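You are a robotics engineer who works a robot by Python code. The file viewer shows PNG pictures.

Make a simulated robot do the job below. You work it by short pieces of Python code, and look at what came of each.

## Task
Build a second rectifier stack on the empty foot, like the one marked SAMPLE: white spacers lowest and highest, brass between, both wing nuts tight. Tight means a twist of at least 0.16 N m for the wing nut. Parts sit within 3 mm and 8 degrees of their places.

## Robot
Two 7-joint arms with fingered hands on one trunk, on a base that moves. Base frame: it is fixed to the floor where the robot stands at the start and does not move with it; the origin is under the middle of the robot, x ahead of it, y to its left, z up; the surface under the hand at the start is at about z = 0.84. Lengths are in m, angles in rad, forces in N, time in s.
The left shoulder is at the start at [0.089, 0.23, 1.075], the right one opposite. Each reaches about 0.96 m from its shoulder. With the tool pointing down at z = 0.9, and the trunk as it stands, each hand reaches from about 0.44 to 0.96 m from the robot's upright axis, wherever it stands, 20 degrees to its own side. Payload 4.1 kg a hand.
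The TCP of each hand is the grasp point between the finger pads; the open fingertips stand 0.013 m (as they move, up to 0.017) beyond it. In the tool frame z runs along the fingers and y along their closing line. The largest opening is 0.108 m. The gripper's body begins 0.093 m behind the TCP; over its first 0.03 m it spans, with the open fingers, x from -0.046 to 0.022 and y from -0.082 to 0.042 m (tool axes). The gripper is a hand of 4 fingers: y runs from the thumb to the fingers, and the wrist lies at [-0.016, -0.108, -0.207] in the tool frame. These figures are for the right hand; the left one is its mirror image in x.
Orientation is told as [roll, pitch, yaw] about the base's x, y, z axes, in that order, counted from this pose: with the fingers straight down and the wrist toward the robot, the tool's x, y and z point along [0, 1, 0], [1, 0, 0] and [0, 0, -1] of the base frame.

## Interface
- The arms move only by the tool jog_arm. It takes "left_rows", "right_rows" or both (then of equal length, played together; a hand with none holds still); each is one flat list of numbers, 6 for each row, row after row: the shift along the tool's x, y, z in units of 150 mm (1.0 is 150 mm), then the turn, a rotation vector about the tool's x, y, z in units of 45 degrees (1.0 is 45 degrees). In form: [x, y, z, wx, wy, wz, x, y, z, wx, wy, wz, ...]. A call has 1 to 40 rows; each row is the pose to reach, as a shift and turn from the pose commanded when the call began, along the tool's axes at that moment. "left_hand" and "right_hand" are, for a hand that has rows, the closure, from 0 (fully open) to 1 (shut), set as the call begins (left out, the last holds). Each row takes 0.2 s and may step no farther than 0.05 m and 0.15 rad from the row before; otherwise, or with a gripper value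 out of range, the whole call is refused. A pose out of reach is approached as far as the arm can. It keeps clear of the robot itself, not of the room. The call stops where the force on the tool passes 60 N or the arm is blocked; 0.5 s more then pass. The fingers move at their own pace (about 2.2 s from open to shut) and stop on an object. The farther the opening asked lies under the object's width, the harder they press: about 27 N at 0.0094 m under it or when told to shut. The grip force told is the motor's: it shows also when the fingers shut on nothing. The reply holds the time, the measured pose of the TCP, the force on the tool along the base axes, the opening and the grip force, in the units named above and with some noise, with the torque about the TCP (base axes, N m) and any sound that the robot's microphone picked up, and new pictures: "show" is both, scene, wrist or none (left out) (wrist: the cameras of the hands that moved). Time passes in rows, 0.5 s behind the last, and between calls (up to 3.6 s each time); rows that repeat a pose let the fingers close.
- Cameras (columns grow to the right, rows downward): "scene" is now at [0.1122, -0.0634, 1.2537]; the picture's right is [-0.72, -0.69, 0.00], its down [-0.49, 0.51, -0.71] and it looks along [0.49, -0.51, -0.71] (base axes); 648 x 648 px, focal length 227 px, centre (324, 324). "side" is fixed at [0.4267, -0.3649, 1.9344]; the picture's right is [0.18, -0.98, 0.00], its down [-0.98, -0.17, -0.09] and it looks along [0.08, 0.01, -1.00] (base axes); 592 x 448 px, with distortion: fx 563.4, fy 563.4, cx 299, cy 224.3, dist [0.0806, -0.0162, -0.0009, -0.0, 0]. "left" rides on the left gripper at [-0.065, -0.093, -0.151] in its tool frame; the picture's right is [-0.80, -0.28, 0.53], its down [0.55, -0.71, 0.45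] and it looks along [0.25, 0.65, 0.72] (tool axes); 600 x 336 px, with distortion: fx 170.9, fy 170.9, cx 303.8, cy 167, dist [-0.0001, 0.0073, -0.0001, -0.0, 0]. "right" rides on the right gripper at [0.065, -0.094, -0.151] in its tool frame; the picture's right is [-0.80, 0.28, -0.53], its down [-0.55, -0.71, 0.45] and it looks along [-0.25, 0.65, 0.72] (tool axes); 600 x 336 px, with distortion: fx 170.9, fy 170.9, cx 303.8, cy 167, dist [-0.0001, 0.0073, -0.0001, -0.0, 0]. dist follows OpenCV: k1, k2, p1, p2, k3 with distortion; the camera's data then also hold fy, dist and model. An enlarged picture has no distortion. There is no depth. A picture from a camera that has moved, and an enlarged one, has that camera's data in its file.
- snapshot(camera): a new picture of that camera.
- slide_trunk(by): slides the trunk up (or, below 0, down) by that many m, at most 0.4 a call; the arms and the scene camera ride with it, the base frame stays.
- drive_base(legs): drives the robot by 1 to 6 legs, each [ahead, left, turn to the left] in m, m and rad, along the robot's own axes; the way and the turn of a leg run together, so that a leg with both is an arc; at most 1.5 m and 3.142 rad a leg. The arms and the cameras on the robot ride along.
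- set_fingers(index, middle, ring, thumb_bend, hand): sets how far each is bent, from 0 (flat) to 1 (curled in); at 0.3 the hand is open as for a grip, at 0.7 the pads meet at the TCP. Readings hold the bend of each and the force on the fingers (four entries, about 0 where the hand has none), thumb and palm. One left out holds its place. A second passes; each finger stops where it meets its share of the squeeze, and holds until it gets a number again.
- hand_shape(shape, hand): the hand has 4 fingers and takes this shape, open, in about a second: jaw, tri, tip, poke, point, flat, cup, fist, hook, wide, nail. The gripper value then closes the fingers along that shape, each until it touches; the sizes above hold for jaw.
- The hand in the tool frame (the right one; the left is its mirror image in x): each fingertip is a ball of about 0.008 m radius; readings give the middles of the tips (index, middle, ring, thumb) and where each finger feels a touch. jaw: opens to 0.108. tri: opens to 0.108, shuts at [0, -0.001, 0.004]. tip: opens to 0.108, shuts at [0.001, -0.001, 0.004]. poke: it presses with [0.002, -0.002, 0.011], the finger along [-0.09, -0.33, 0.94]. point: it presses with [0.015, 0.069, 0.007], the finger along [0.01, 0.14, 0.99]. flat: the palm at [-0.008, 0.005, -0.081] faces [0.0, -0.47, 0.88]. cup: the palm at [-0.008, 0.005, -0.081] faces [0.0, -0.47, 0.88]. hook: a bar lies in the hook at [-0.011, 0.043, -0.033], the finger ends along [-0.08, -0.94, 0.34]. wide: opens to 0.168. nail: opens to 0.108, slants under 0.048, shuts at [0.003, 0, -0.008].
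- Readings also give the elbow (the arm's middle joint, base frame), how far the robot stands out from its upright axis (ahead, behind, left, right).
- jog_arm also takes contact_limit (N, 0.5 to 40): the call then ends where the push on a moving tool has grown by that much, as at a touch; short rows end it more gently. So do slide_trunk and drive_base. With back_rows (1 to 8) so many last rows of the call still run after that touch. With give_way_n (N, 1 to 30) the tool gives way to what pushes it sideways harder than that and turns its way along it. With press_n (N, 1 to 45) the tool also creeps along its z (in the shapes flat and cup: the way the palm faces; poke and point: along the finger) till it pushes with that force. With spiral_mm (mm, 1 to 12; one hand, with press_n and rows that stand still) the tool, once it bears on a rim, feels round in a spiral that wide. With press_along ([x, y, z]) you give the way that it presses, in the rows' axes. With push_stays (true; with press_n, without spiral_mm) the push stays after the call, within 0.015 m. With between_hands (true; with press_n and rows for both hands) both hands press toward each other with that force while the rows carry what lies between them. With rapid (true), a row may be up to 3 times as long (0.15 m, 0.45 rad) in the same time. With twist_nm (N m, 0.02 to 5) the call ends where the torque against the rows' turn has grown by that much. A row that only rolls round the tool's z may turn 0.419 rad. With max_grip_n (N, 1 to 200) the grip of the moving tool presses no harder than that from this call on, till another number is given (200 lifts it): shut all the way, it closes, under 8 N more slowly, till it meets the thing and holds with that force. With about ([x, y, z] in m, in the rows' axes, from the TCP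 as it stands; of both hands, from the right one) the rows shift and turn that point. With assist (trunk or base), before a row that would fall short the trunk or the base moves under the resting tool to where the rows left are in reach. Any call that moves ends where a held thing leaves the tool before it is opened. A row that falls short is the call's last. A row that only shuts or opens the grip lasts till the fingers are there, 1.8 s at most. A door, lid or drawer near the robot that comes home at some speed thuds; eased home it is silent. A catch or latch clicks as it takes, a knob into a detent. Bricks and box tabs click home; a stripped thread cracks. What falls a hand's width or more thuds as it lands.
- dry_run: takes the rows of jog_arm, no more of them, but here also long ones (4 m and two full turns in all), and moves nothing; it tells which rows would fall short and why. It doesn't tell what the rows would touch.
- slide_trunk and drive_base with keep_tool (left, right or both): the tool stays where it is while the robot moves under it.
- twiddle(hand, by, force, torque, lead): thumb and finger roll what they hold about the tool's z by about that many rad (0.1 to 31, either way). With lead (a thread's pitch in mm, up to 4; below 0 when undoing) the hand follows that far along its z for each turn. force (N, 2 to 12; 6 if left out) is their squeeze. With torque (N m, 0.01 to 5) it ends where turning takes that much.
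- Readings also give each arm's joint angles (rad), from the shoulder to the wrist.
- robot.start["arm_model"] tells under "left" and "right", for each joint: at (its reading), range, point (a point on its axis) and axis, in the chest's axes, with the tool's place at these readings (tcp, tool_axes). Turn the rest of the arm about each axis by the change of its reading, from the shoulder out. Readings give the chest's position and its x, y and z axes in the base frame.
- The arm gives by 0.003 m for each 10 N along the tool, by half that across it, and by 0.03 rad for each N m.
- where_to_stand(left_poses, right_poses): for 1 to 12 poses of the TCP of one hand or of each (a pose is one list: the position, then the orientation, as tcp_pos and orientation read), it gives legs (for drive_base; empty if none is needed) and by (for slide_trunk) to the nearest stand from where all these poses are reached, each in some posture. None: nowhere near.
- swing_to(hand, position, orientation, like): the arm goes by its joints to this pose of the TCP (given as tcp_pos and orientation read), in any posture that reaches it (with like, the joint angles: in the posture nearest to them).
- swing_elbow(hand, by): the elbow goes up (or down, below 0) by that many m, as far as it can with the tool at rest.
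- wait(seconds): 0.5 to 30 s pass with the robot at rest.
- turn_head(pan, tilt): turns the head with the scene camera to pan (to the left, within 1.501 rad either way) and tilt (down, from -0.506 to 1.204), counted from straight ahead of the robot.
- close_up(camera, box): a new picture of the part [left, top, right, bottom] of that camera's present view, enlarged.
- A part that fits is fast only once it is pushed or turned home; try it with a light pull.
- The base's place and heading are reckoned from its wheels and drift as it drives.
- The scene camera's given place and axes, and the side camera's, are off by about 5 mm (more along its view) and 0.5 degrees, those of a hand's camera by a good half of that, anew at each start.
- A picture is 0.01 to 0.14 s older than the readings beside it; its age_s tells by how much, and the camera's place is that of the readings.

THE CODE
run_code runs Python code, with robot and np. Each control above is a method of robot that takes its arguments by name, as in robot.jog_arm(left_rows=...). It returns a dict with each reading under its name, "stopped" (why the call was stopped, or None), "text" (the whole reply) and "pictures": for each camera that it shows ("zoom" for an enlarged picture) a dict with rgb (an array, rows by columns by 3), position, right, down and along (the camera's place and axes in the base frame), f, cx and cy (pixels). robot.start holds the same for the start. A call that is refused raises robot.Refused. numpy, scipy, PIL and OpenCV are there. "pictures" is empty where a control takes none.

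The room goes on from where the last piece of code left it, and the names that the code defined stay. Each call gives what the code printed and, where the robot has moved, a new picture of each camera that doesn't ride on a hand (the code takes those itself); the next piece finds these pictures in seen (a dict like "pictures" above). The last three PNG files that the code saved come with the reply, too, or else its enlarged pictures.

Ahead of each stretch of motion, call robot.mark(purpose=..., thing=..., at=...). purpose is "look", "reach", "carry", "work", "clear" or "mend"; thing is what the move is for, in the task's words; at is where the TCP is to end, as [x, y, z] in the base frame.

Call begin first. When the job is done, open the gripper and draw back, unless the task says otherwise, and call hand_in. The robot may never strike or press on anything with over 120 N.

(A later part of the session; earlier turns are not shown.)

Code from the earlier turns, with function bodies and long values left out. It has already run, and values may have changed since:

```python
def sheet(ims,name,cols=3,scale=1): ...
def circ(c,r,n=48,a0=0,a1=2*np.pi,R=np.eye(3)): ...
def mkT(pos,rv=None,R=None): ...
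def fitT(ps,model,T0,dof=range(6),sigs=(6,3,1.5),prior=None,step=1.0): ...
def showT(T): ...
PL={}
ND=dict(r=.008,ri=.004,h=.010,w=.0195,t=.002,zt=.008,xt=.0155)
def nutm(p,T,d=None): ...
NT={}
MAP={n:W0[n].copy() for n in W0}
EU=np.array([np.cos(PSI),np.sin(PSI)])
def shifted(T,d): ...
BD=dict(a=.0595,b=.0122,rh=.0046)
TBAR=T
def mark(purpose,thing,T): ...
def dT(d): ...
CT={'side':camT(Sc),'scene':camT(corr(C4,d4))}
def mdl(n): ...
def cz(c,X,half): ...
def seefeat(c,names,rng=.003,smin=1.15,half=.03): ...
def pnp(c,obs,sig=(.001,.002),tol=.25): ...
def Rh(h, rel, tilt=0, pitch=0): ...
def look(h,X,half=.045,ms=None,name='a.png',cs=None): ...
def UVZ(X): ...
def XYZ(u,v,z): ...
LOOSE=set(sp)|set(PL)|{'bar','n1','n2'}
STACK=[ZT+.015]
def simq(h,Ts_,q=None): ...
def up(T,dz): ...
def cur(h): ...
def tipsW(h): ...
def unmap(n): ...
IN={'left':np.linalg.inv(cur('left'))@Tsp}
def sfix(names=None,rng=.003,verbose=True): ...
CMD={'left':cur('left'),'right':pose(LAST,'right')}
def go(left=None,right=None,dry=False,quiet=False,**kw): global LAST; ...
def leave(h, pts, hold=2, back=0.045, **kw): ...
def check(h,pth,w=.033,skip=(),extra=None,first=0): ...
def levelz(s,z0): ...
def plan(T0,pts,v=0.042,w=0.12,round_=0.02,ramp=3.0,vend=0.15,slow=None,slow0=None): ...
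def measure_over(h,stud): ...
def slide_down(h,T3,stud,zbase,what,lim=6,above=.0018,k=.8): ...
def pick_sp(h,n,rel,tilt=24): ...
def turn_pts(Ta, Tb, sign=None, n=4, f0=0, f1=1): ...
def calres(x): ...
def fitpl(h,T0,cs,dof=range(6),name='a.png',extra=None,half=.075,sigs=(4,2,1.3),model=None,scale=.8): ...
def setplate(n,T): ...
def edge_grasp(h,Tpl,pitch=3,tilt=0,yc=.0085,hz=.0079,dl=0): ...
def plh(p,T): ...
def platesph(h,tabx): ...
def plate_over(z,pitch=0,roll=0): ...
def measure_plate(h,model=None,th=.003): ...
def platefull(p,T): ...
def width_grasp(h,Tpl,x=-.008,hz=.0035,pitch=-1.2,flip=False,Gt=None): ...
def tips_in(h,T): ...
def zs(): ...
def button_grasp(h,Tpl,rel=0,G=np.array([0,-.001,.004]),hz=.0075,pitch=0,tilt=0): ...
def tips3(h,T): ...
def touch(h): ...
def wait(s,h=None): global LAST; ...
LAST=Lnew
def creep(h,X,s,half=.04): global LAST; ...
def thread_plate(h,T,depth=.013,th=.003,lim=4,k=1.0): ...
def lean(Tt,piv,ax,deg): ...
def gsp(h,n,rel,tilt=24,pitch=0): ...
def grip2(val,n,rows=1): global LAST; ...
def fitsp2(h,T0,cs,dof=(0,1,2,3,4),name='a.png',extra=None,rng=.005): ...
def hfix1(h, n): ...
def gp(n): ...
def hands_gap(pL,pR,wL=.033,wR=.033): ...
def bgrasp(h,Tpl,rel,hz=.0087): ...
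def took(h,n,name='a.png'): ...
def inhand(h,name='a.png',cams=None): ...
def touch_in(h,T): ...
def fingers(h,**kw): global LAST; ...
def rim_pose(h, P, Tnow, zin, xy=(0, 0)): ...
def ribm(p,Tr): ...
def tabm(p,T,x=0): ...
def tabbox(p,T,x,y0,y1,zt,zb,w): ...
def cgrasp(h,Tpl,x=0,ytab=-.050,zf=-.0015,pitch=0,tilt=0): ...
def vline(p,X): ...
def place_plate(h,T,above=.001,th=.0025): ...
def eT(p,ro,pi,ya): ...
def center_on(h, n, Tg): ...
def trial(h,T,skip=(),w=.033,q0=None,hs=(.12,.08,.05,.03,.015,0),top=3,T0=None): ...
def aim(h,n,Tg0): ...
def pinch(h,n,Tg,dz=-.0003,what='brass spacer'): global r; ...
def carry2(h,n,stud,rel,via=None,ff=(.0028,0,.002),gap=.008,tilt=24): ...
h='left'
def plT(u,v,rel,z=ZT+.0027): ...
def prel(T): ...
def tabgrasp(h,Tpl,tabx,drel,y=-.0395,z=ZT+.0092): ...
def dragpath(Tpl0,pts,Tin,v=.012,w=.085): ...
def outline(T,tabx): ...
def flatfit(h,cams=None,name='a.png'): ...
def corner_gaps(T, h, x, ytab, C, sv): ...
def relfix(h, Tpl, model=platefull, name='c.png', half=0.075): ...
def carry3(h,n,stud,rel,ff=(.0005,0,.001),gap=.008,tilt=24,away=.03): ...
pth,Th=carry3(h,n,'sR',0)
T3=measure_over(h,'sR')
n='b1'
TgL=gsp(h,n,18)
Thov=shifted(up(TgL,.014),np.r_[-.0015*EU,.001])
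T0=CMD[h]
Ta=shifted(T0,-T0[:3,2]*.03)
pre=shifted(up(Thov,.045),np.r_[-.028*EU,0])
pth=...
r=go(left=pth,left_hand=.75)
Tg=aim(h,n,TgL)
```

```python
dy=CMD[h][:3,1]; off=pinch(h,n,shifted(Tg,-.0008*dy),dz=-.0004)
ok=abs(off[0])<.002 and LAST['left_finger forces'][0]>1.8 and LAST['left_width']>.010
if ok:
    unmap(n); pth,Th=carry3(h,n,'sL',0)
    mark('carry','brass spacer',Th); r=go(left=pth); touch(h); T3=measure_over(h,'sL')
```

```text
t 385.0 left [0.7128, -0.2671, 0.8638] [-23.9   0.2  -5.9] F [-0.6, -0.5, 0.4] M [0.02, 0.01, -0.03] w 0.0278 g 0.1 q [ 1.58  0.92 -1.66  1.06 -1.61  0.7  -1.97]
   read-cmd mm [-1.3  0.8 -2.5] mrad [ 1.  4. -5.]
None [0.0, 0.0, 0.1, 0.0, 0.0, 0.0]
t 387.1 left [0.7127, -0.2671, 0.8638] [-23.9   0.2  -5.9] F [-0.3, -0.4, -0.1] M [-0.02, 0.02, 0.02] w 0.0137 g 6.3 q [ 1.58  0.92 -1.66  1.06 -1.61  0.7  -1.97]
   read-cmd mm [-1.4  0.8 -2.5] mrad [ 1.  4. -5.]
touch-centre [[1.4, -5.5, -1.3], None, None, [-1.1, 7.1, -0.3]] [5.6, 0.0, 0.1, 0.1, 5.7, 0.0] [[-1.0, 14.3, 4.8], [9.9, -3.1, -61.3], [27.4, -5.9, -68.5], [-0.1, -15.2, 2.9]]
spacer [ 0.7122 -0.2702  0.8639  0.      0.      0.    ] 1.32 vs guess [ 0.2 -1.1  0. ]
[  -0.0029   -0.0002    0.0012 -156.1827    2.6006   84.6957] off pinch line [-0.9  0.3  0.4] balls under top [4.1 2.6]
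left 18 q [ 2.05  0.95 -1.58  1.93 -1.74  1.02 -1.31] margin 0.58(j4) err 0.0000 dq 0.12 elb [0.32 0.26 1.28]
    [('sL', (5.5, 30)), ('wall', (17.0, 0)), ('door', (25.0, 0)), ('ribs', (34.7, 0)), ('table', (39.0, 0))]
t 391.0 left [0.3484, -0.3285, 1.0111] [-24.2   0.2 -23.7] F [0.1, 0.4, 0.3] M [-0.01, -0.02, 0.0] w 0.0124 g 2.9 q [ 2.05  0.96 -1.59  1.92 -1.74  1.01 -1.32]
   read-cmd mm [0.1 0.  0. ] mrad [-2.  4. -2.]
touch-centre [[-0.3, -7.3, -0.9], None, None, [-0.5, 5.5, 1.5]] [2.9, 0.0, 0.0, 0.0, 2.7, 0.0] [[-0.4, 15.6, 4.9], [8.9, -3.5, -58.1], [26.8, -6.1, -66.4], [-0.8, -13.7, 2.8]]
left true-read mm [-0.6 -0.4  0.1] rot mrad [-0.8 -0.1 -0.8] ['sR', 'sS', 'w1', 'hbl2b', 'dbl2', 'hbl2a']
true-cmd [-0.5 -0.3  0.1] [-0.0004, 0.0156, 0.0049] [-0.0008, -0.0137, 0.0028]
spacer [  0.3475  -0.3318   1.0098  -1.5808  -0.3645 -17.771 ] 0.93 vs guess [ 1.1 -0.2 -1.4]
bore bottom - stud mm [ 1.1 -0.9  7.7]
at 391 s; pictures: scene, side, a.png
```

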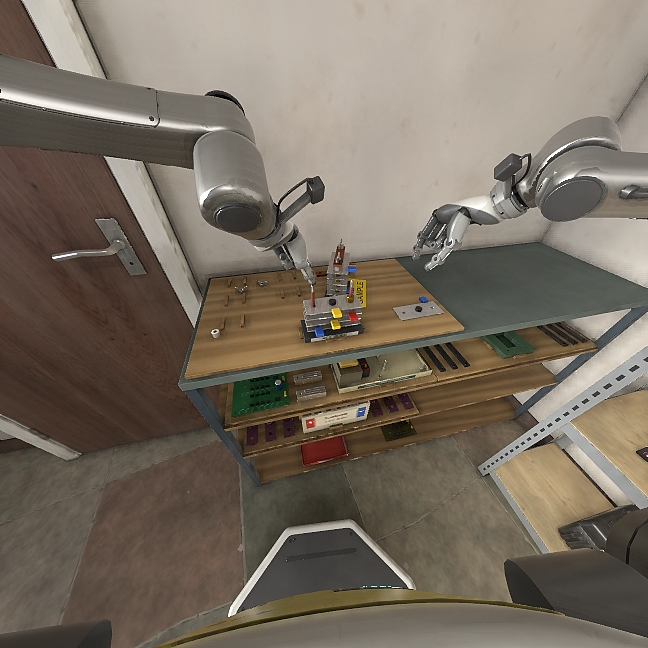

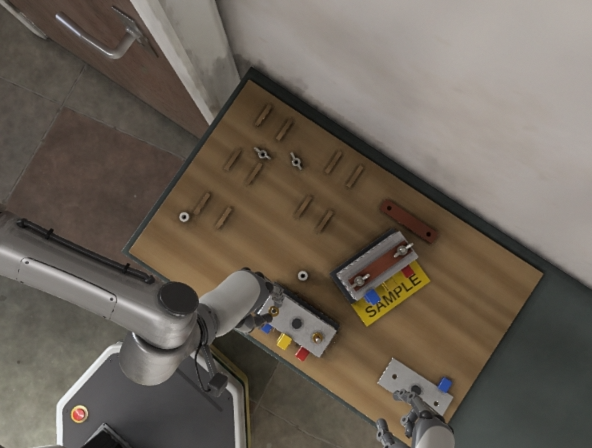

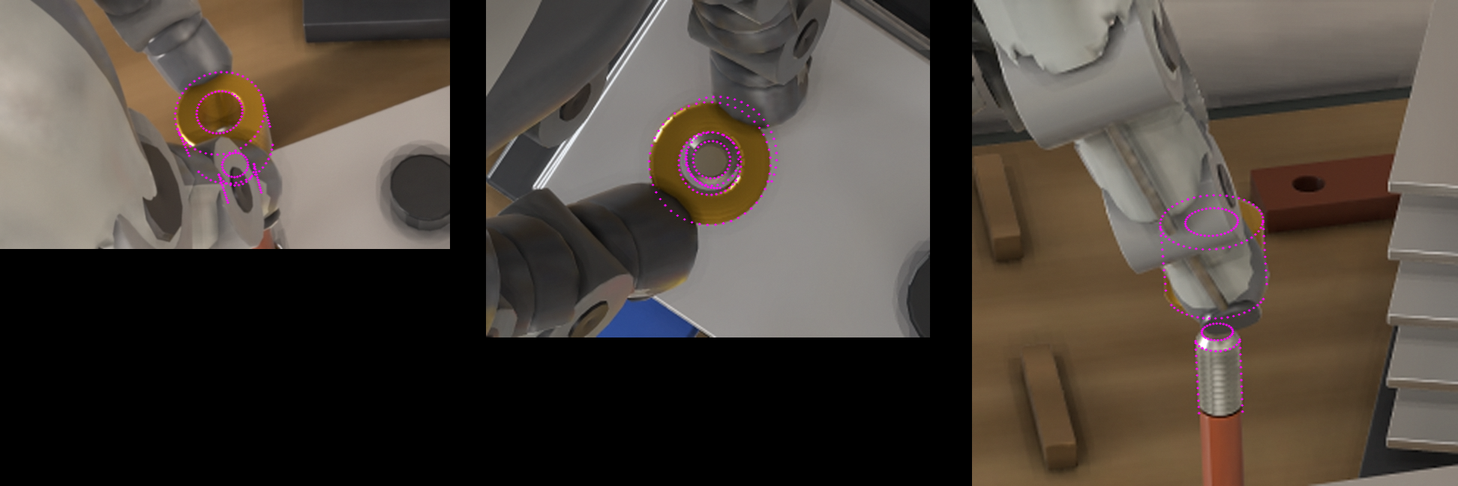

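```python
r,pth=slide_down(h,T3,'sL',STACK[-1],'brass spacer',above=.003,k=.8); print(r['stopped'],np.round(pth[-1][:3,3],4)); touch(h)
look(h,MAP['sL']-[0,0,.045],.05)
print(LOOSE)
for n,rels in(('w1',(-10,0,15,30,45)),('w3',(-45,-35,-25,-15,60,75))):
    for rel in rels: print(n,rel,*trial('left',gsp('left',n,rel),[n],w=.030)[1:])
for rel in(-90,-75,-60,60,75,90,105): 
  for tilt in(0,12): print('right w3',rel,tilt,*trial('right',gsp('right','w3',rel,tilt),['w3'],w=.030)[1:])
```

```text
t 394.2 left [0.3483, -0.3274, 0.9503] [-24.2   0.2 -23.7] F [0.3, -0.1, 1.8] M [0.0, -0.01, -0.01] w 0.0124 g 3.2 q [ 1.98  0.91 -1.64  1.98 -1.89  0.97 -1.18]
   read-cmd mm [1.  0.5 0.5] mrad [-2.  4. -2.]
None [ 0.3473 -0.3279  0.9498]
touch-centre [[0.0, -7.0, -1.1], None, None, [-1.2, 7.6, 1.8]] [2.6, 0.0, 0.0, 0.0, 3.2, 0.1] [[-0.4, 15.6, 4.9], [8.9, -3.5, -58.1], [26.8, -6.1, -66.4], [0.1, -15.7, 3.0]]
{'bl2', 'w3', 'bar', 'n2', 'n1', 'w1'}
w1 -10 q [ 1.67  1.49 -1.81  1.98 -1.65  0.49 -2.12] margin 0.48(j4) err 0.0000 dq 0.29 elb [0.22 0.45 1.17] [('ribs', (0.4, 5)), ('handle', (130.3, 0)), ('n1', (139.5, 5))]
w1 0 q [ 1.73  1.47 -1.81  2.06 -1.93  0.61 -1.67] margin 0.45(j4) err 0.0000 dq 0.20 elb [0.23 0.44 1.19] [('ribs', (4.3, 5)), ('handle', (135.7, 0)), ('n1', (143.3, 5))]
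w1 15 q [ 1.79  1.41 -1.81  2.16 -2.13  0.86 -1.2 ] margin 0.35(j4) err 0.0000 dq 0.13 elb [0.24 0.42 1.2 ] [('ribs', (10.4, 5)), ('handle', (148.5, 0)), ('n1', (150.4, 5))]
w1 30 q [ 1.84  1.31 -1.83  2.2  -2.17  1.11 -0.86] margin 0.31(j4) err 0.0000 dq 0.12 elb [0.27 0.39 1.21] [('ribs', (16.1, 5)), ('n1', (157.7, 5)), ('handle', (160.5, 0))]
w1 45 q [ 1.88  1.19 -1.85  2.19 -2.12  1.32 -0.58] margin 0.33(j4) err 0.0000 dq 0.10 elb [0.3  0.36 1.22] [('ribs', (21.0, 5)), ('handle', (162.0, 0)), ('sL', (165.0, 5))]
w3 -45 q [ 1.49  0.84 -1.47  1.47 -1.18  0.67 -2.91] margin 0.10(j7) err 0.0000 dq 0.34 elb [0.38 0.27 1.09] [('sample', (11.6, 5)), ('foot', (14.9, 5)), ('stack', (20.6, 2))]
w3 -35 q [ 1.59  0.87 -1.57  1.55 -1.37  0.58 -2.54] margin 0.43(j7) err 0.0000 dq 0.34 elb [0.37 0.27 1.12] [('foot', (11.2, 5)), ('stack', (14.7, 3)), ('sample', (16.1, 5))]
w3 -25 q [ 1.69  0.87 -1.66  1.62 -1.6   0.56 -2.1 ] margin 0.56(j4) err 0.0000 dq 0.40 elb [0.37 0.26 1.15] [('stack', (7.5, 4)), ('foot', (7.9, 5)), ('sample', (21.1, 5))]
w3 -15 q [ 1.76  0.85 -1.7   1.69 -1.84  0.64 -1.68] margin 0.57(j4) err 0.0000 dq 0.37 elb [0.37 0.25 1.18] [('stack', (-0.5, 4)), ('foot', (5.4, 5)), ('sample', (25.9, 5))]
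w3 60 q [ 1.96  0.42 -1.79  1.52 -1.77  1.52 -0.35] margin 0.40(j6) err 0.0000 dq 0.10 elb [0.36 0.07 1.21] [('sL', (-15.0, 4)), ('stack', (-14.7, 5)), ('foot', (8.8, 5))]
w3 75 q [ 1.96  0.34 -1.8   1.37 -1.65  1.64 -0.23] margin 0.27(j6) err 0.0000 dq 0.12 elb [0.36 0.04 1.2 ] [('sL', (-21.6, 4)), ('stack', (-12.6, 4)), ('sR', (13.8, 5))]
right w3 -90 0 q [ 1.92  0.4  -1.77  1.55  1.78 -1.75  2.84] margin 0.13(j6) err 0.0000 dq 0.24 elb [ 0.32 -0.33  1.19] [('stack', (3.6, 5)), ('sample', (20.9, 5)), ('sL', (22.8, 5))]
right w3 -90 12 q [ 2.22  0.3  -2.15  1.71  1.91 -1.31  3.  ] margin 0.00(j7) err 0.0000 dq 0.28 elb [ 0.28 -0.26  1.28] [('stack', (-12.1, 5)), ('sL', (-1.3, 5)), ('sample', (25.4, 5))]
right w3 -75 0 q [ 1.92  0.46 -1.77  1.68  1.64 -1.68  2.69] margin 0.21(j4) err 0.0000 dq 0.24 elb [ 0.31 -0.35  1.2 ] [('stack', (9.6, 4)), ('sample', (15.1, 3)), ('sL', (17.8, 5))]
right w3 -75 12 q [ 1.88  0.53 -1.75  1.87  1.45 -1.65  2.92] margin 0.08(j7) err 0.0000 dq 0.27 elb [ 0.31 -0.38  1.19] [('sL', (-9.8, 5)), ('stack', (-3.7, 5)), ('sample', (17.6, 5))]
right w3 -60 0 q [ 1.91  0.52 -1.78  1.81  1.48 -1.59  2.54] margin 0.22(j4) err 0.0000 dq 0.25 elb [ 0.31 -0.37  1.2 ] [('sample', (10.0, 3)), ('stack', (10.4, 5)), ('sL', (11.3, 5))]
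right w3 -60 12 q [ 1.86  0.61 -1.76  1.97  1.28 -1.55  2.75] margin 0.19(j4) err 0.0000 dq 0.27 elb [ 0.31 -0.41  1.19] [('sL', (-14.4, 5)), ('stack', (-1.9, 5)), ('sample', (11.2, 5))]
right w3 60 0 q [ 1.66  0.9  -1.57  1.89  1.64 -0.67  0.16] margin 0.29(j4) err 0.0000 dq 0.14 elb [ 0.26 -0.53  1.15] [('sample', (12.1, 5)), ('stack', (12.4, 5)), ('foot', (18.7, 5))]
right w3 60 12 q [ 1.58  0.87 -1.44  1.72  1.98 -0.79 -0.07] margin 0.29(j4) err 0.0000 dq 0.15 elb [ 0.27 -0.53  1.12] [('sample', (-17.0, 5)), ('foot', (20.0, 5)), ('stack', (23.4, 5))]
right w3 75 0 q [ 1.59  0.86 -1.44  1.76  1.92 -0.81 -0.32] margin 0.29(j4) err 0.0000 dq 0.15 elb [ 0.27 -0.52  1.13] [('sample', (5.5, 5)), ('sR', (20.4, 5)), ('stack', (21.7, 5))]
right w3 75 12 q [ 1.54  0.79 -1.34  1.55  2.14 -1.   -0.44] margin 0.29(j4) err 0.0000 dq 0.18 elb [ 0.29 -0.51  1.11] [('sample', (-10.1, 5)), ('foot', (26.1, 5)), ('sR', (31.4, 5))]
right w3 90 0 q [ 1.55  0.8  -1.33  1.62  2.09 -1.   -0.69] margin 0.29(j4) err 0.0000 dq 0.17 elb [ 0.28 -0.51  1.11] [('sample', (3.1, 5)), ('sR', (21.2, 5)), ('stack', (27.5, 5))]
right w3 90 12 q [ 1.53  0.7  -1.28  1.38  2.23 -1.23 -0.73] margin 0.29(j4) err 0.0000 dq 0.19 elb [ 0.3  -0.48  1.09] [('sample', (0.4, 5)), ('foot', (31.8, 5)), ('stack', (38.8, 2))]
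right w3 105 0 q [ 1.53  0.72 -1.26  1.47  2.18 -1.21 -0.99] margin 0.29(j4) err 0.0000 dq 0.19 elb [ 0.3  -0.49  1.09] [('sample', (8.5, 5)), ('stack', (19.0, 5)), ('foot', (23.2, 5))]
right w3 105 12 q [ 1.54  0.6  -1.24  1.22  2.26 -1.45 -0.98] margin 0.29(j4) err 0.0000 dq 0.20 elb [ 0.32 -0.44  1.09] [('sample', (3.6, 3)), ('foot', (25.1, 5)), ('stack', (31.5, 3))]
at 394 s; pictures: scene, side, a.png
```

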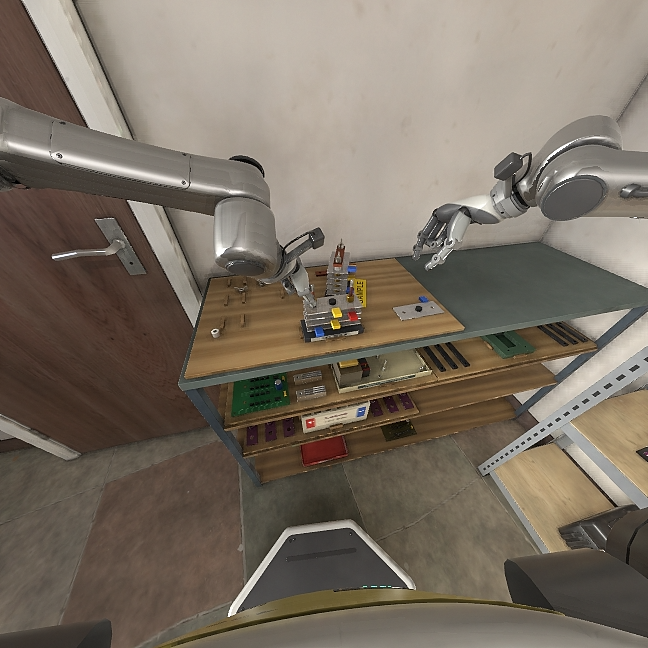

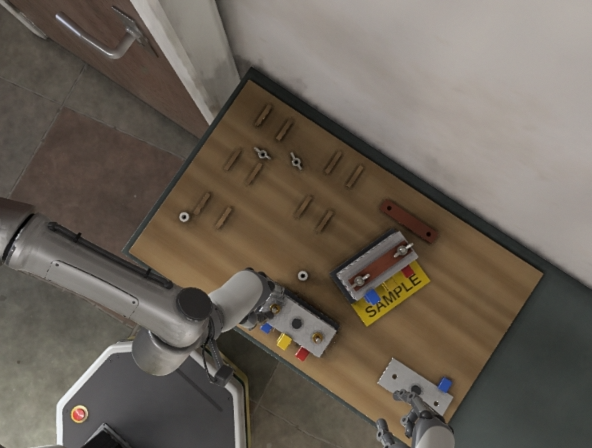

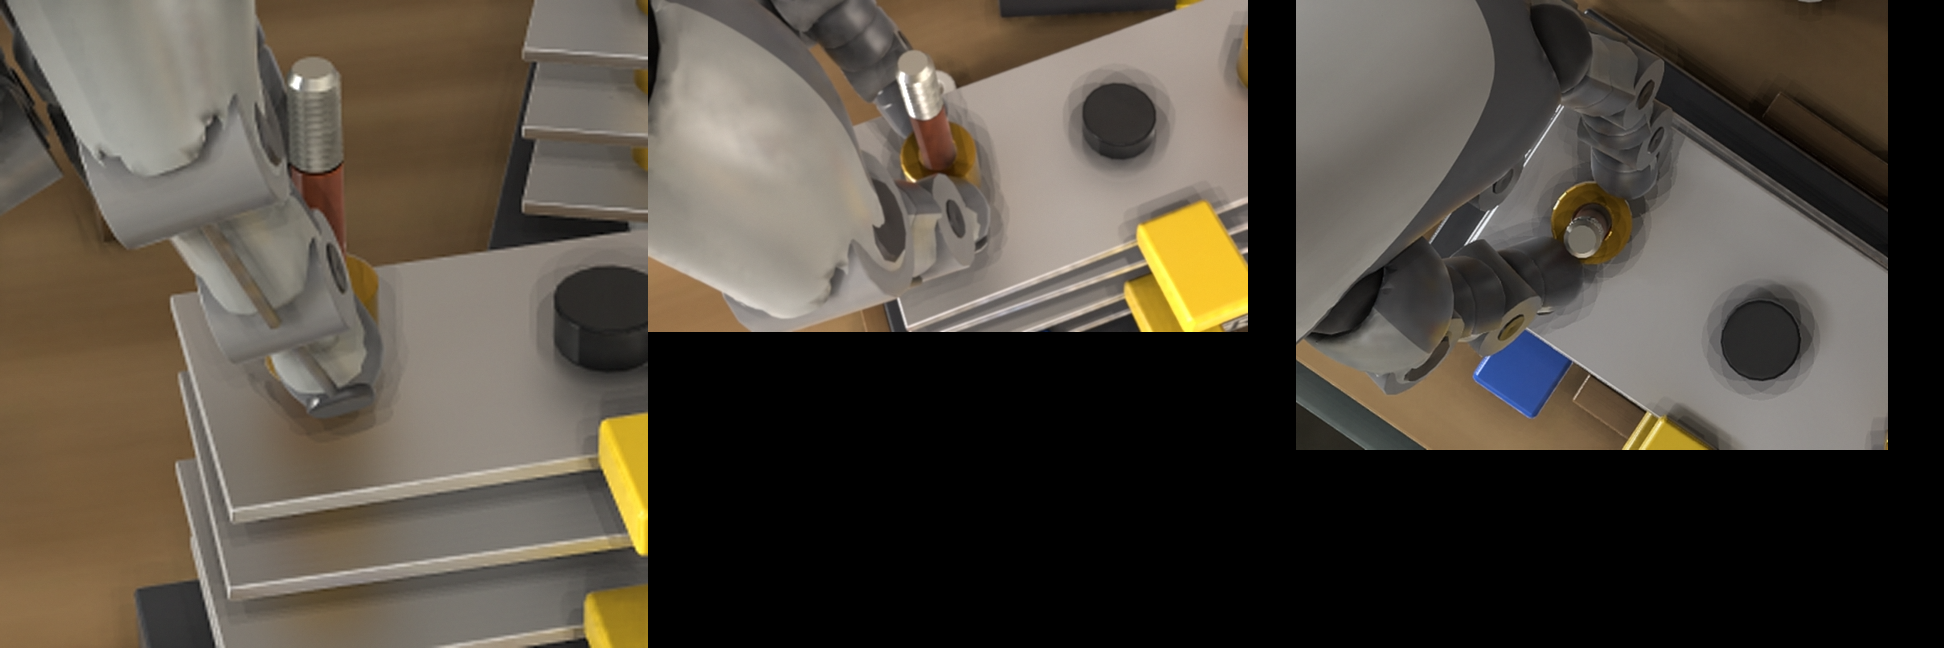

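```python
CR=np.array([.375,-.5487]); sfix()
Tb2=fitpl('right',PL['bl2'],['scene','side'],model=platefull,name='b.png',scale=1,dof=(0,1,5),sigs=(3,1.3)); setplate('bl2',Tb2); print(UVZ(Tb2[:3,3]),prel(Tb2))
hr='right'
for drel,relend,uv in((-270,-55,(.3867,-.5367)),(-90,145,(.3867,-.5367))):
    Tg_=tabgrasp(hr,Tb2,-.04,drel); Te=plT(*uv,relend); Tin=np.linalg.inv(Tb2)@Tg_
    T0=CMD[hr]; p1=plan(T0,[up(Tg_,.07),Tg_],v=.04,w=.14); q,t=simq(hr,p1); print(drel,'to tab',t)
    P,H=dragpath(Tb2,[Te],Tin); q,t=simq(hr,H,q); print('  drag',t)
    Tc=cgrasp(hr,Te,x=-.0035,ytab=-.028); q,t=simq(hr,plan(H[-1],[up(H[-1],.02),up(Tc,.02),Tc]),q); print('  regrasp',t)
    Tf=cgrasp(hr,plate_over(1.0),x=-.0035,ytab=-.028); q,t=simq(hr,plan(Tc,[up(Tc,.08),Tf]),q); print('  carry',t, corner_gaps(Te,hr,-.0035,-.028,CR,1))
```

```text
scene [ 0.1  0.6  0.6 -0.2 -0.2  0. ] 5
plate [ 0.2401 -0.6149  0.8525  0.      0.     67.9356] 1.71 vs guess [ 0.1 -0.1  0. ]
[[ 0.4665 -0.4671  0.8525]] 181.56651928502185
-270 to tab q [ 1.73  1.09 -1.83  1.85  1.39 -1.65  2.48] margin 0.25(j4) err 0.0000 dq 0.16 elb [ 0.21 -0.58  1.18]
  drag q [ 1.79  1.67 -1.97  2.23  1.63 -0.54  0.11] margin 0.26(j4) err 0.0000 dq 0.18 elb [ 0.01 -0.67  1.19]
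  regrasp q [ 1.73  1.53 -1.97  2.37  0.96 -1.39  2.14] margin 0.11(j4) err 0.0000 dq 0.22 elb [ 0.07 -0.66  1.18]
  carry q [ 2.03  1.04 -1.65  2.28  1.31 -1.19  1.63] margin 0.09(j4) err 0.0000 dq 0.09 elb [ 0.2  -0.53  1.27] ('pads off board', array([ 8.8, 19.7,  9.9]), 'middle inside', array([11.7, 12. ]))
-90 to tab q [ 1.41  1.18 -1.3   1.29  2.34 -1.42 -1.38] margin 0.29(j4) err 0.0000 dq 0.25 elb [ 0.18 -0.62  1.11]
  drag q [ 1.34  1.68 -1.4   1.79  2.29 -0.95 -0.9 ] margin 0.51(j5) err 0.0000 dq 0.06 elb [ 0.01 -0.69  1.15]
  regrasp q [ 1.37  1.29 -1.29  1.56  2.28 -1.83 -2.04] margin 0.16(j6) err 0.0000 dq 0.10 elb [ 0.15 -0.65  1.11]
  carry q [ 2.01  1.04 -1.62  2.28  1.31 -1.21  1.63] margin 0.06(j6) err 0.0000 dq 0.25 elb [ 0.2  -0.53  1.26] ('pads off board', array([24. , 13.1,  7.1]), 'middle inside', array([11.7, 12. ]))
at 394 s; pictures: b.png
```

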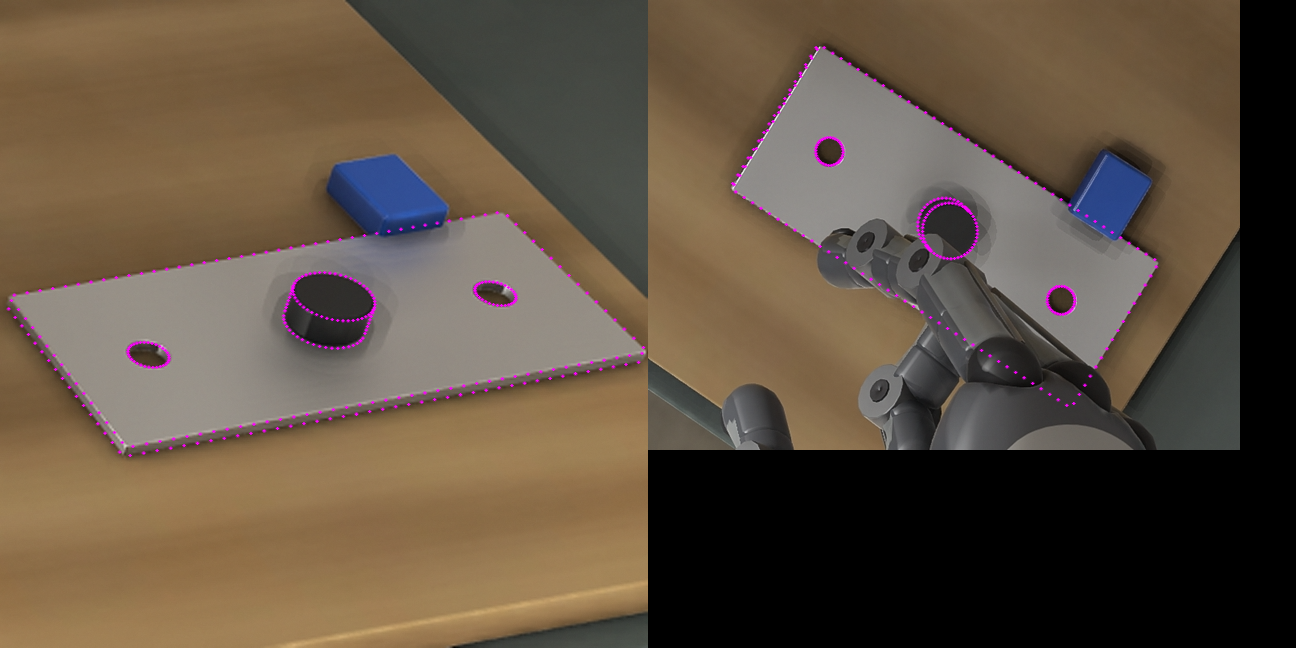

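```python
h='left'; TgL=gsp(h,'w1',15); Thov=shifted(up(TgL,.016),[0,0,.001]); T0=CMD[h]
pth=leave(h,[mkT(XYZ(.465,-.06,1.0),R=Rh(h,5,24)),up(Thov,.05),Thov],back=.045,v=.04,slow0=(.015,.015),slow=(.012,.012)); check(h,pth,w=.033,skip=['w1'],first=2)
mark('clear','brass spacer',Thov); r=go(left=pth,left_hand=.70)
h='right'; TgR=tabgrasp(h,Tb2,-.04,-270); ThR=shifted(up(TgR,.014),[0,0,0]); T0=CMD[h]
pth=plan(T0,turn_pts(T0,up(ThR,.04),-1,3)+[ThR],v=.04,w=.14,slow=(.012,.012)); check(h,pth,w=.033); print(go(right=pth,dry=True)[:30])
mark('reach','blue plate',ThR); r=go(right=pth)
sfix(); A6,A4=relfix(h,Tb2); sheet([levelz('sL',STACK[-1]+.014)],'b.png',1)
```

```text
left 15 q [ 1.81  1.43 -1.79  2.15 -2.08  0.88 -1.25] margin 0.36(j4) err 0.0000 dq 0.10 elb [0.24 0.43 1.2 ]
    [('stack', (7.0, 0)), ('sL', (12.9, 0)), ('ribs', (19.2, 24)), ('table', (20.0, 24)), ('foot', (78.6, 0))]
t 399.2 left [0.4801, -0.1249, 0.8812] [-23.8   0.2  -8.8] F [0.3, 0.2, -0.4] M [-0.01, -0.01, -0.03] w 0.0338 g 0.0 q [ 1.79  1.43 -1.77  2.15 -2.07  0.88 -1.26]
   read-cmd mm [-1.2 -1.  -1.1] mrad [ 3.  4. -2.]
right 17 q [ 1.72  1.11 -1.78  1.85  1.39 -1.68  2.46] margin 0.20(j4) err 0.0000 dq 0.17 elb [ 0.21 -0.58  1.18]
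    [('bl2', (13.7, 32)), ('table', (14.4, 32)), ('sample', (104.3, 32)), ('sR', (127.1, 32)), ('stack', (146.6, 4))]
every row is in reach
right fi
t 403.0 right [0.2594, -0.6686, 0.877] [   0.    -0.1 -112. ] F [-0.2, 0.3, 0.7] M [0.0, 0.01, 0.03] w 0.0315 g 0.0 q [ 1.72  1.11 -1.77  1.85  1.38 -1.7   2.46]
   read-cmd mm [-1.9 -1.4 -0.1] mrad [-2.  1.  2.]
scene [-1.1  0.4  0.2 -0.5 -0.4 -1.7] 4
6dof [0.2 0.6 0.1] [-0.59  0.33  0.24] 4dof [ 0.   0.7 -0.1] 1.53 1.52
  tips in plate 6 [[-67.2, -37.3, 18.4], [-39.9, -29.7, 74.5], [-19.0, -35.8, 20.7]] 
  tips in plate 4 [[-66.9, -37.5, 19.4], [-39.3, -29.2, 75.2], [-18.7, -35.8, 21.4]]
sL spacer top off mm [0.7 0.1 0.6] 1.48
at 403 s; pictures: scene, side, c.png, b.png
```

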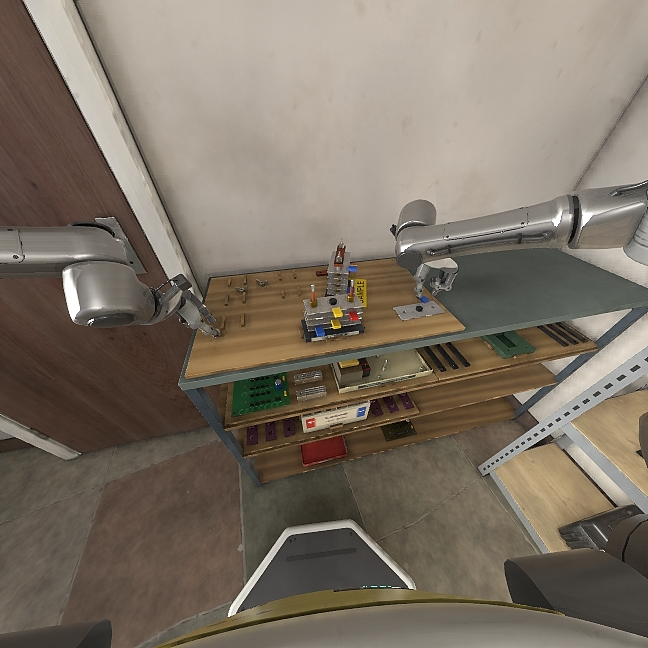

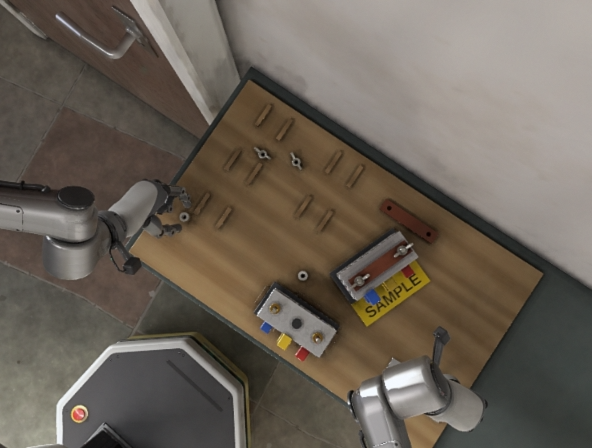

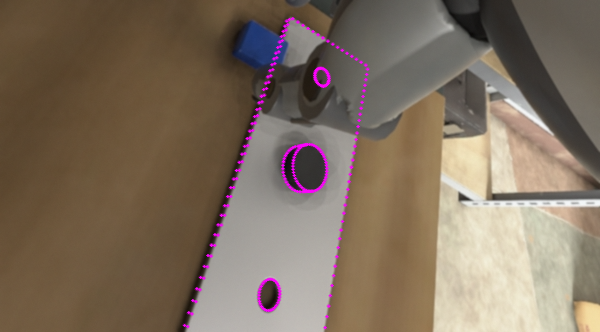

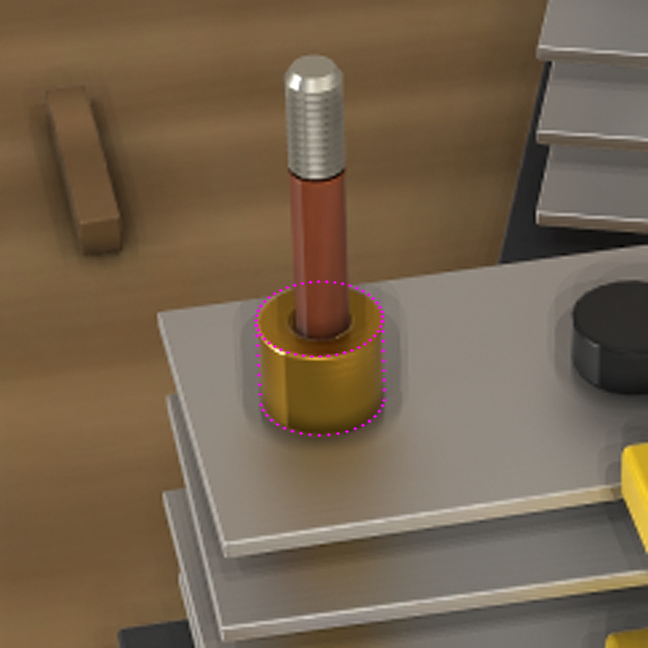

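```python
print(MAP.keys(), showT(TBAR), {k:showT(v) for k,v in NT.items()}, showT(CT['scene']))
```

```text
dict_keys(['w1', 'w3', 'sL', 'sR', 'sS', 'hbl2a', 'hbl2b', 'dbl2']) [   0.5505   -0.5502    0.8603    0.        0.     -113.9348] {'n1': array([   0.6282,   -0.2505,    0.86  ,    0.    ,    0.    , -114.7803]), 'n2': array([   0.625 ,   -0.3172,    0.8602,    0.    ,    0.    , -139.5773])} [  -0.006    -0.1015    1.2531 -132.0906    0.1045 -126.3932]
at 403 s; pictures: none, as the robot has not moved
```

```python
print(BD,ND)
mdl0=mdl; CUST={}
def mdl(n):
    return CUST[n] if n in CUST else mdl0(n)
def addmark(n,X,model,cams=('side',)):
    ps=[cz(c,X,.03) for c in cams]; T,s=fitT(ps,lambda p,T:model(p,T[:3,3]),mkT(X,[0,0,0]),[0,1],(3,1.3)); MAP[n]=T[:3,3]; CUST[n]=model; print(n,np.round((T[:3,3]-X)*1e3,1),round(s,2))
for s_,x in(('A',-.045),('B',.045)): addmark('hbar'+s_,(TBAR@np.r_[x,0,0,1])[:3],lambda p,X:circ(X,BD['rh'],28))
for k in NT: addmark('s'+k,NT[k][:3,3],lambda p,X,k=k:nutm(p,mkT(X,R=NT[k][:3,:3])))
addmark('dtop',plate_over(STACK[-1]+.0085)[:3,3],mdl0('dbl2'))
def sfix(names=None,rng=.003,verbose=True):
    obs=seefeat('scene',names or [n for n in MAP if n[0] in 'wbsdh'],rng); d,obs=pnp('scene',obs,(.001,.0015)); CT['scene']=CT['scene']@dT(d)
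    if verbose: print('scene',np.round(d*1e3,1),[o[0] for o in obs])
sfix(); sfix(); print(showT(CT['scene']))
```

```text
{'a': 0.0595, 'b': 0.0122, 'rh': 0.0046} {'r': 0.008, 'ri': 0.004, 'h': 0.01, 'w': 0.0195, 't': 0.002, 'zt': 0.008, 'xt': 0.0155}
hbarA [ 0.2 -0.2  0. ] 1.69
hbarB [ 0.5 -0.1  0. ] 1.6
sn1 [ 0.1 -0.1  0. ] 1.59
sn2 [-0.1  0.   0. ] 1.62
dtop [-0.5 -0.6  0. ] 1.89
scene [-0.3 -0.   0.2  0.1  0.6 -0.4] ['sL', 'sR', 'sS', 'hbl2a', 'hbl2b', 'dbl2', 'dtop']
scene [-0.2 -0.   0.1  0.   0.3  0.1] ['sL', 'sR', 'sS', 'hbl2a', 'hbl2b', 'dbl2', 'dtop']
[  -0.0055   -0.1013    1.2529 -132.0831    0.0544 -126.4195]
at 403 s; pictures: 2497_zoom.png, 2498_zoom.png, 2499_zoom.png
```

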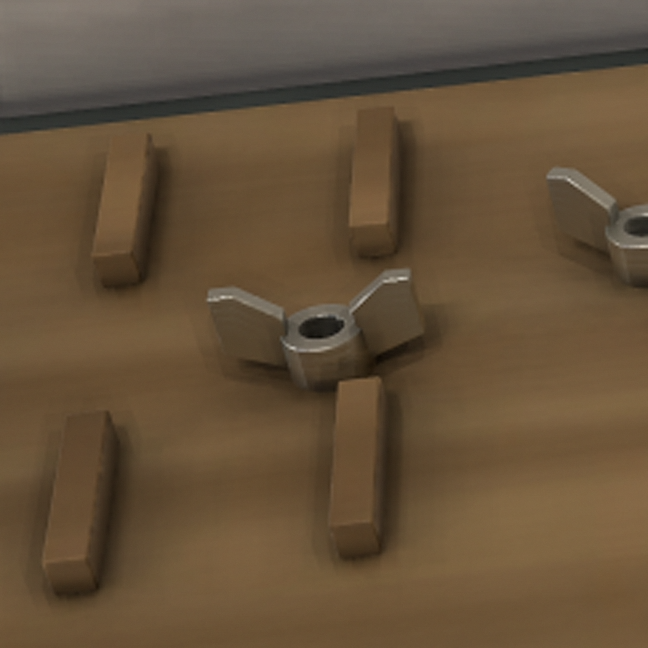

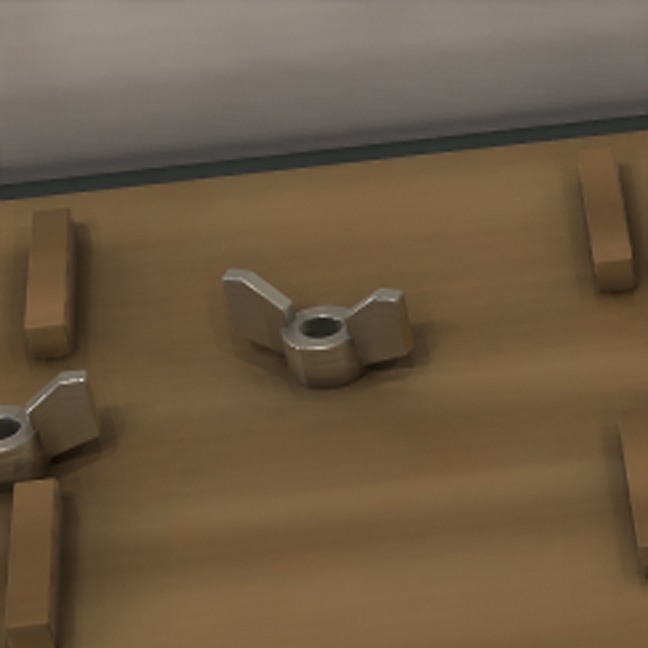

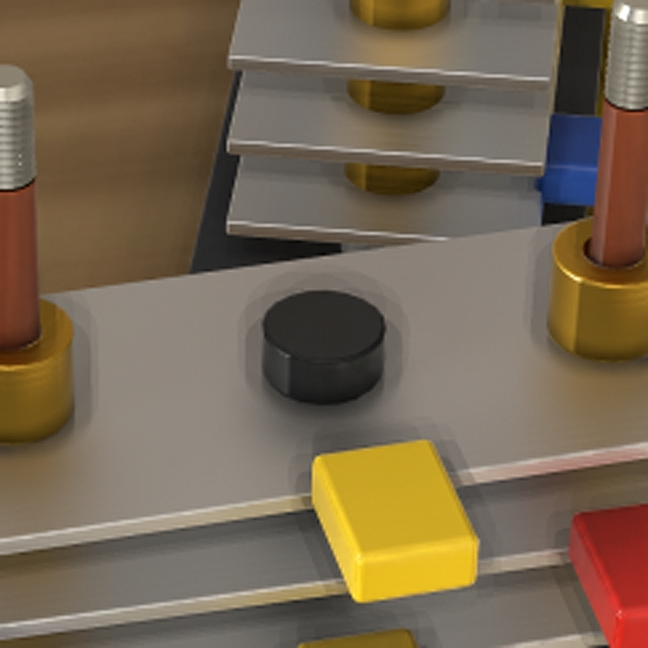

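```python
for o in seefeat('scene',['sn1','sn2','hbarA','w1','w3'],.003,smin=0): print(o[0],round(o[2],2),np.round(o[3]*1e3,1))
h='right'; t3=tips3(h,A4); m=(t3[0]+t3[2])/2; print(m)
Tg=shifted(CMD[h],Tb2[:3,0]*(-.040-m[0]+.0005)+Tb2[:3,1]*(-.0392-m[1])+[0,0,-(t3[0][2]-.0062)-.0012]); mark('reach','blue plate',Tg); print(np.round((Tg-CMD[h])[:3,3]*1e3,1))
r=go(right=[up(Tg,.009),up(Tg,.004),up(Tg,.002),up(Tg,.001),Tg],contact_limit=2.0); print(r['stopped']); touch(h)
r=go(right=[CMD[h]]*4,right_hand=1,max_grip_n=4.5); unmap('bl2'); IN[h]=np.linalg.inv(cur(h))@Tb2
T1=flatfit(h)
```

```text
sn1 1.03 [-1.1  0.9  0. ]
sn2 0.97 [-1.4  1.   0. ]
hbarA 1.75 [-4.2  3.2  0. ]
w1 0.87 [-0.3  0.3  0. ]
w3 0.46 [-1.9 -3.1  0. ]
[-0.0428 -0.0366  0.0204]
[  3.6   2.1 -14.4]
t 404.9 right [0.2641, -0.6653, 0.8634] [   0.    -0.1 -111.8] F [0.2, 0.1, 0.3] M [-0.01, 0.02, 0.01] w 0.0345 g 0.0 q [ 1.7   1.09 -1.77  1.84  1.36 -1.68  2.47]
  STOPPED stopped in row 5 (right hand): the force on the tool changed by as much as was asked; the commanded pose now lies on the row's line, as far along as the tool got
   read-cmd mm [-0.8 -0.2  0. ] mrad [-2.  1.  4.]
stopped in row 5 (right hand): the force on the tool changed by as much as was asked; the commanded pose now lies on the row's line, as far along as the tool got
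touch-centre [None, None, None, None] [0.0, 0.1, 0.0, 0.0, 0.1, 0.1] [[-0.6, 23.6, 4.0], [-9.0, -3.8, -50.6], [-27.5, -8.9, -59.6], [-2.4, -24.5, 3.2]]
t 406.4 right [0.264, -0.6654, 0.8638] [   0.    -0.1 -111.8] F [-0.9, -1.5, 1.8] M [-0.03, 0.03, -0.02] w 0.0157 g 4.4 q [ 1.7   1.09 -1.77  1.84  1.37 -1.68  2.47]
   read-cmd mm [-0.9 -0.3  0.4] mrad [-2.  1.  4.]
hfix: too few []
touch-centre [[2.0, -1.4, 6.1], None, None, [0.1, 8.2, 1.1]] [2.7, 0.1, 0.0, 0.0, 0.6, 0.0] [[-0.2, 16.1, 5.2], [-9.0, -3.8, -50.6], [-27.5, -8.9, -59.6], [0.1, -15.8, 3.4]]
plate [ 0.2401 -0.6143  0.8526  0.      0.     68.3199] 1.07 vs guess [0.  0.6 0. ]
u v [ 0.4662 -0.4665] rel 182.0 tips in plate [[-54.8, -40.8, 6.0], [-34.8, -32.1, 61.8], [-22.9, -41.2, 7.8]]
at 406 s; pictures: scene, side, a.png
```

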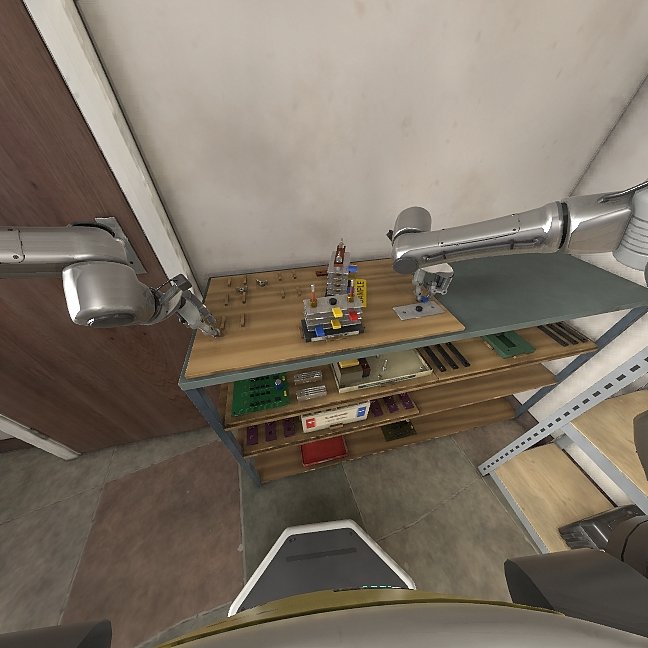

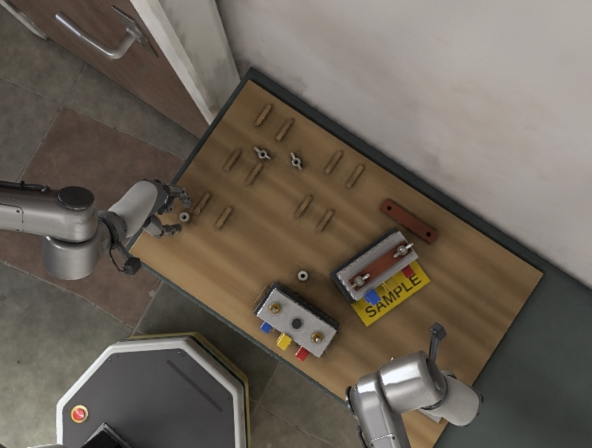

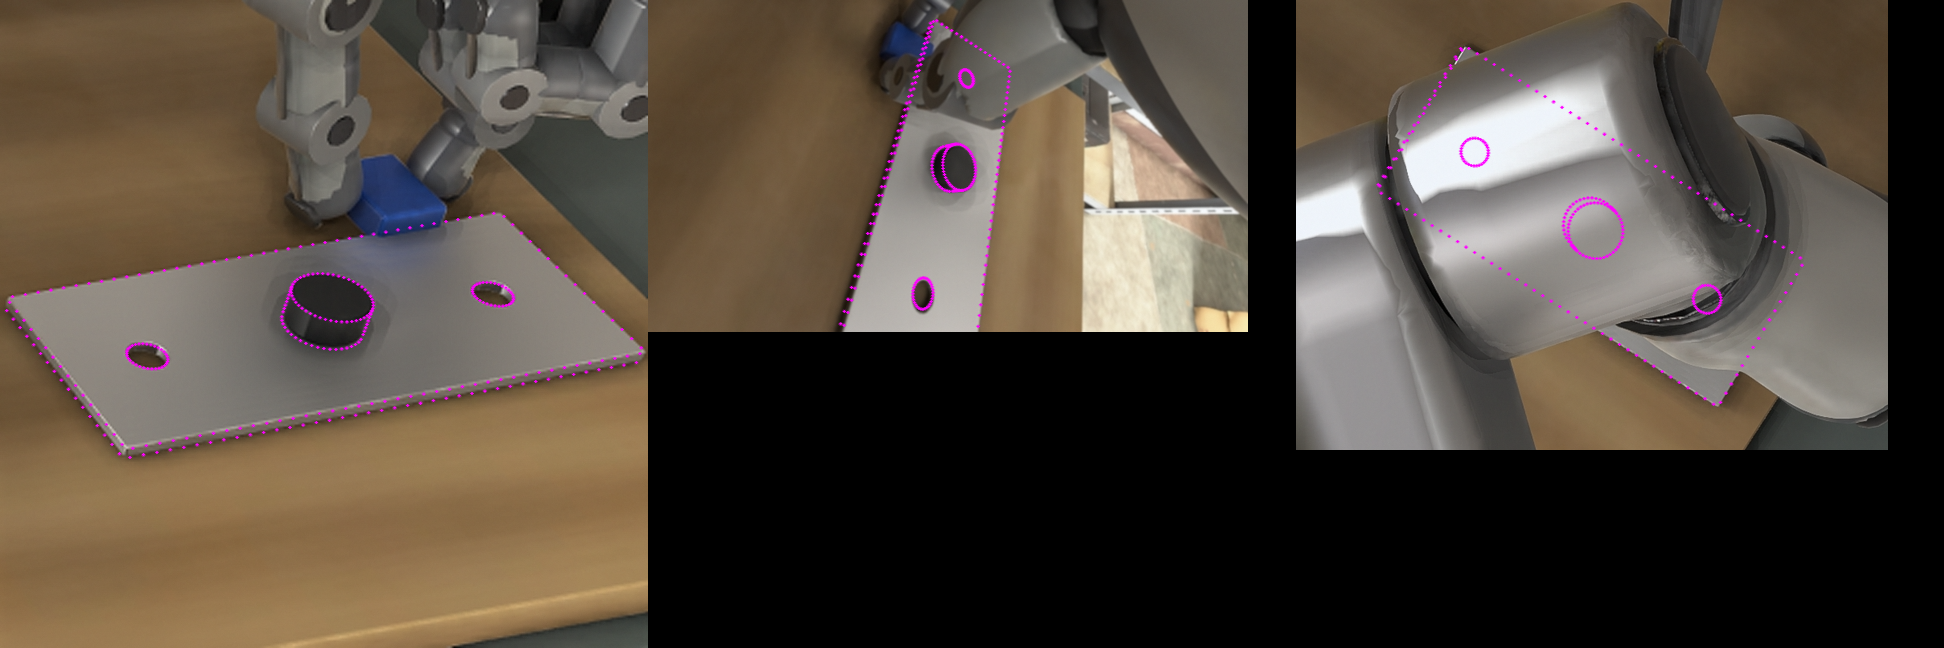

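```python
Tin=np.linalg.inv(T1)@CMD[h]; z=T1[2,3]
P,H=dragpath(T1,[plT(.428,-.505,250,z)],Tin,v=.012,w=.085); mark('work','blue plate',H[-1]); print(len(H),[np.round(UVZ(x[:3,3])[0,:2],3).tolist() for x in H[::3]])
r=go(right=H,press_n=1.5,max_grip_n=5); print(r['stopped']); T2=flatfit(h)
```

```text
17 [[0.509, -0.503], [0.509, -0.5], [0.506, -0.495], [0.499, -0.489], [0.489, -0.483], [0.479, -0.479]]
t 410.2 right [0.2453, -0.6317, 0.8645] [ -0.2  -0.1 -44.1] F [-0.3, -0.6, 2.9] M [0.0, 0.01, -0.01] w 0.0145 g 4.6 q [ 1.59  1.43 -1.76  2.18  0.92 -1.06  1.57]
   read-cmd mm [0. 0. 0.] mrad [0. 0. 0.]
None
hfix: too few ['hbarB']
touch-centre [[2.5, -4.9, 0.9], None, None, [-0.7, 6.7, 2.8]] [6.4, 0.0, 0.0, 0.1, 5.2, 0.0] [[0.1, 14.3, 4.7], [-8.1, -2.9, -60.9], [-27.2, -6.2, -68.7], [0.0, -14.8, 2.1]]
plate [  0.1887  -0.6242   0.8526   0.       0.     127.3576] 1.07 vs guess [-0.3 10.3  0. ]
u v [ 0.423  -0.4962] rel 241.0 tips in plate [[-54.5, -42.7, 7.2], [-38.5, -32.2, 72.8], [-25.7, -38.3, 9.8]]
at 410 s; pictures: scene, side, a.png
```

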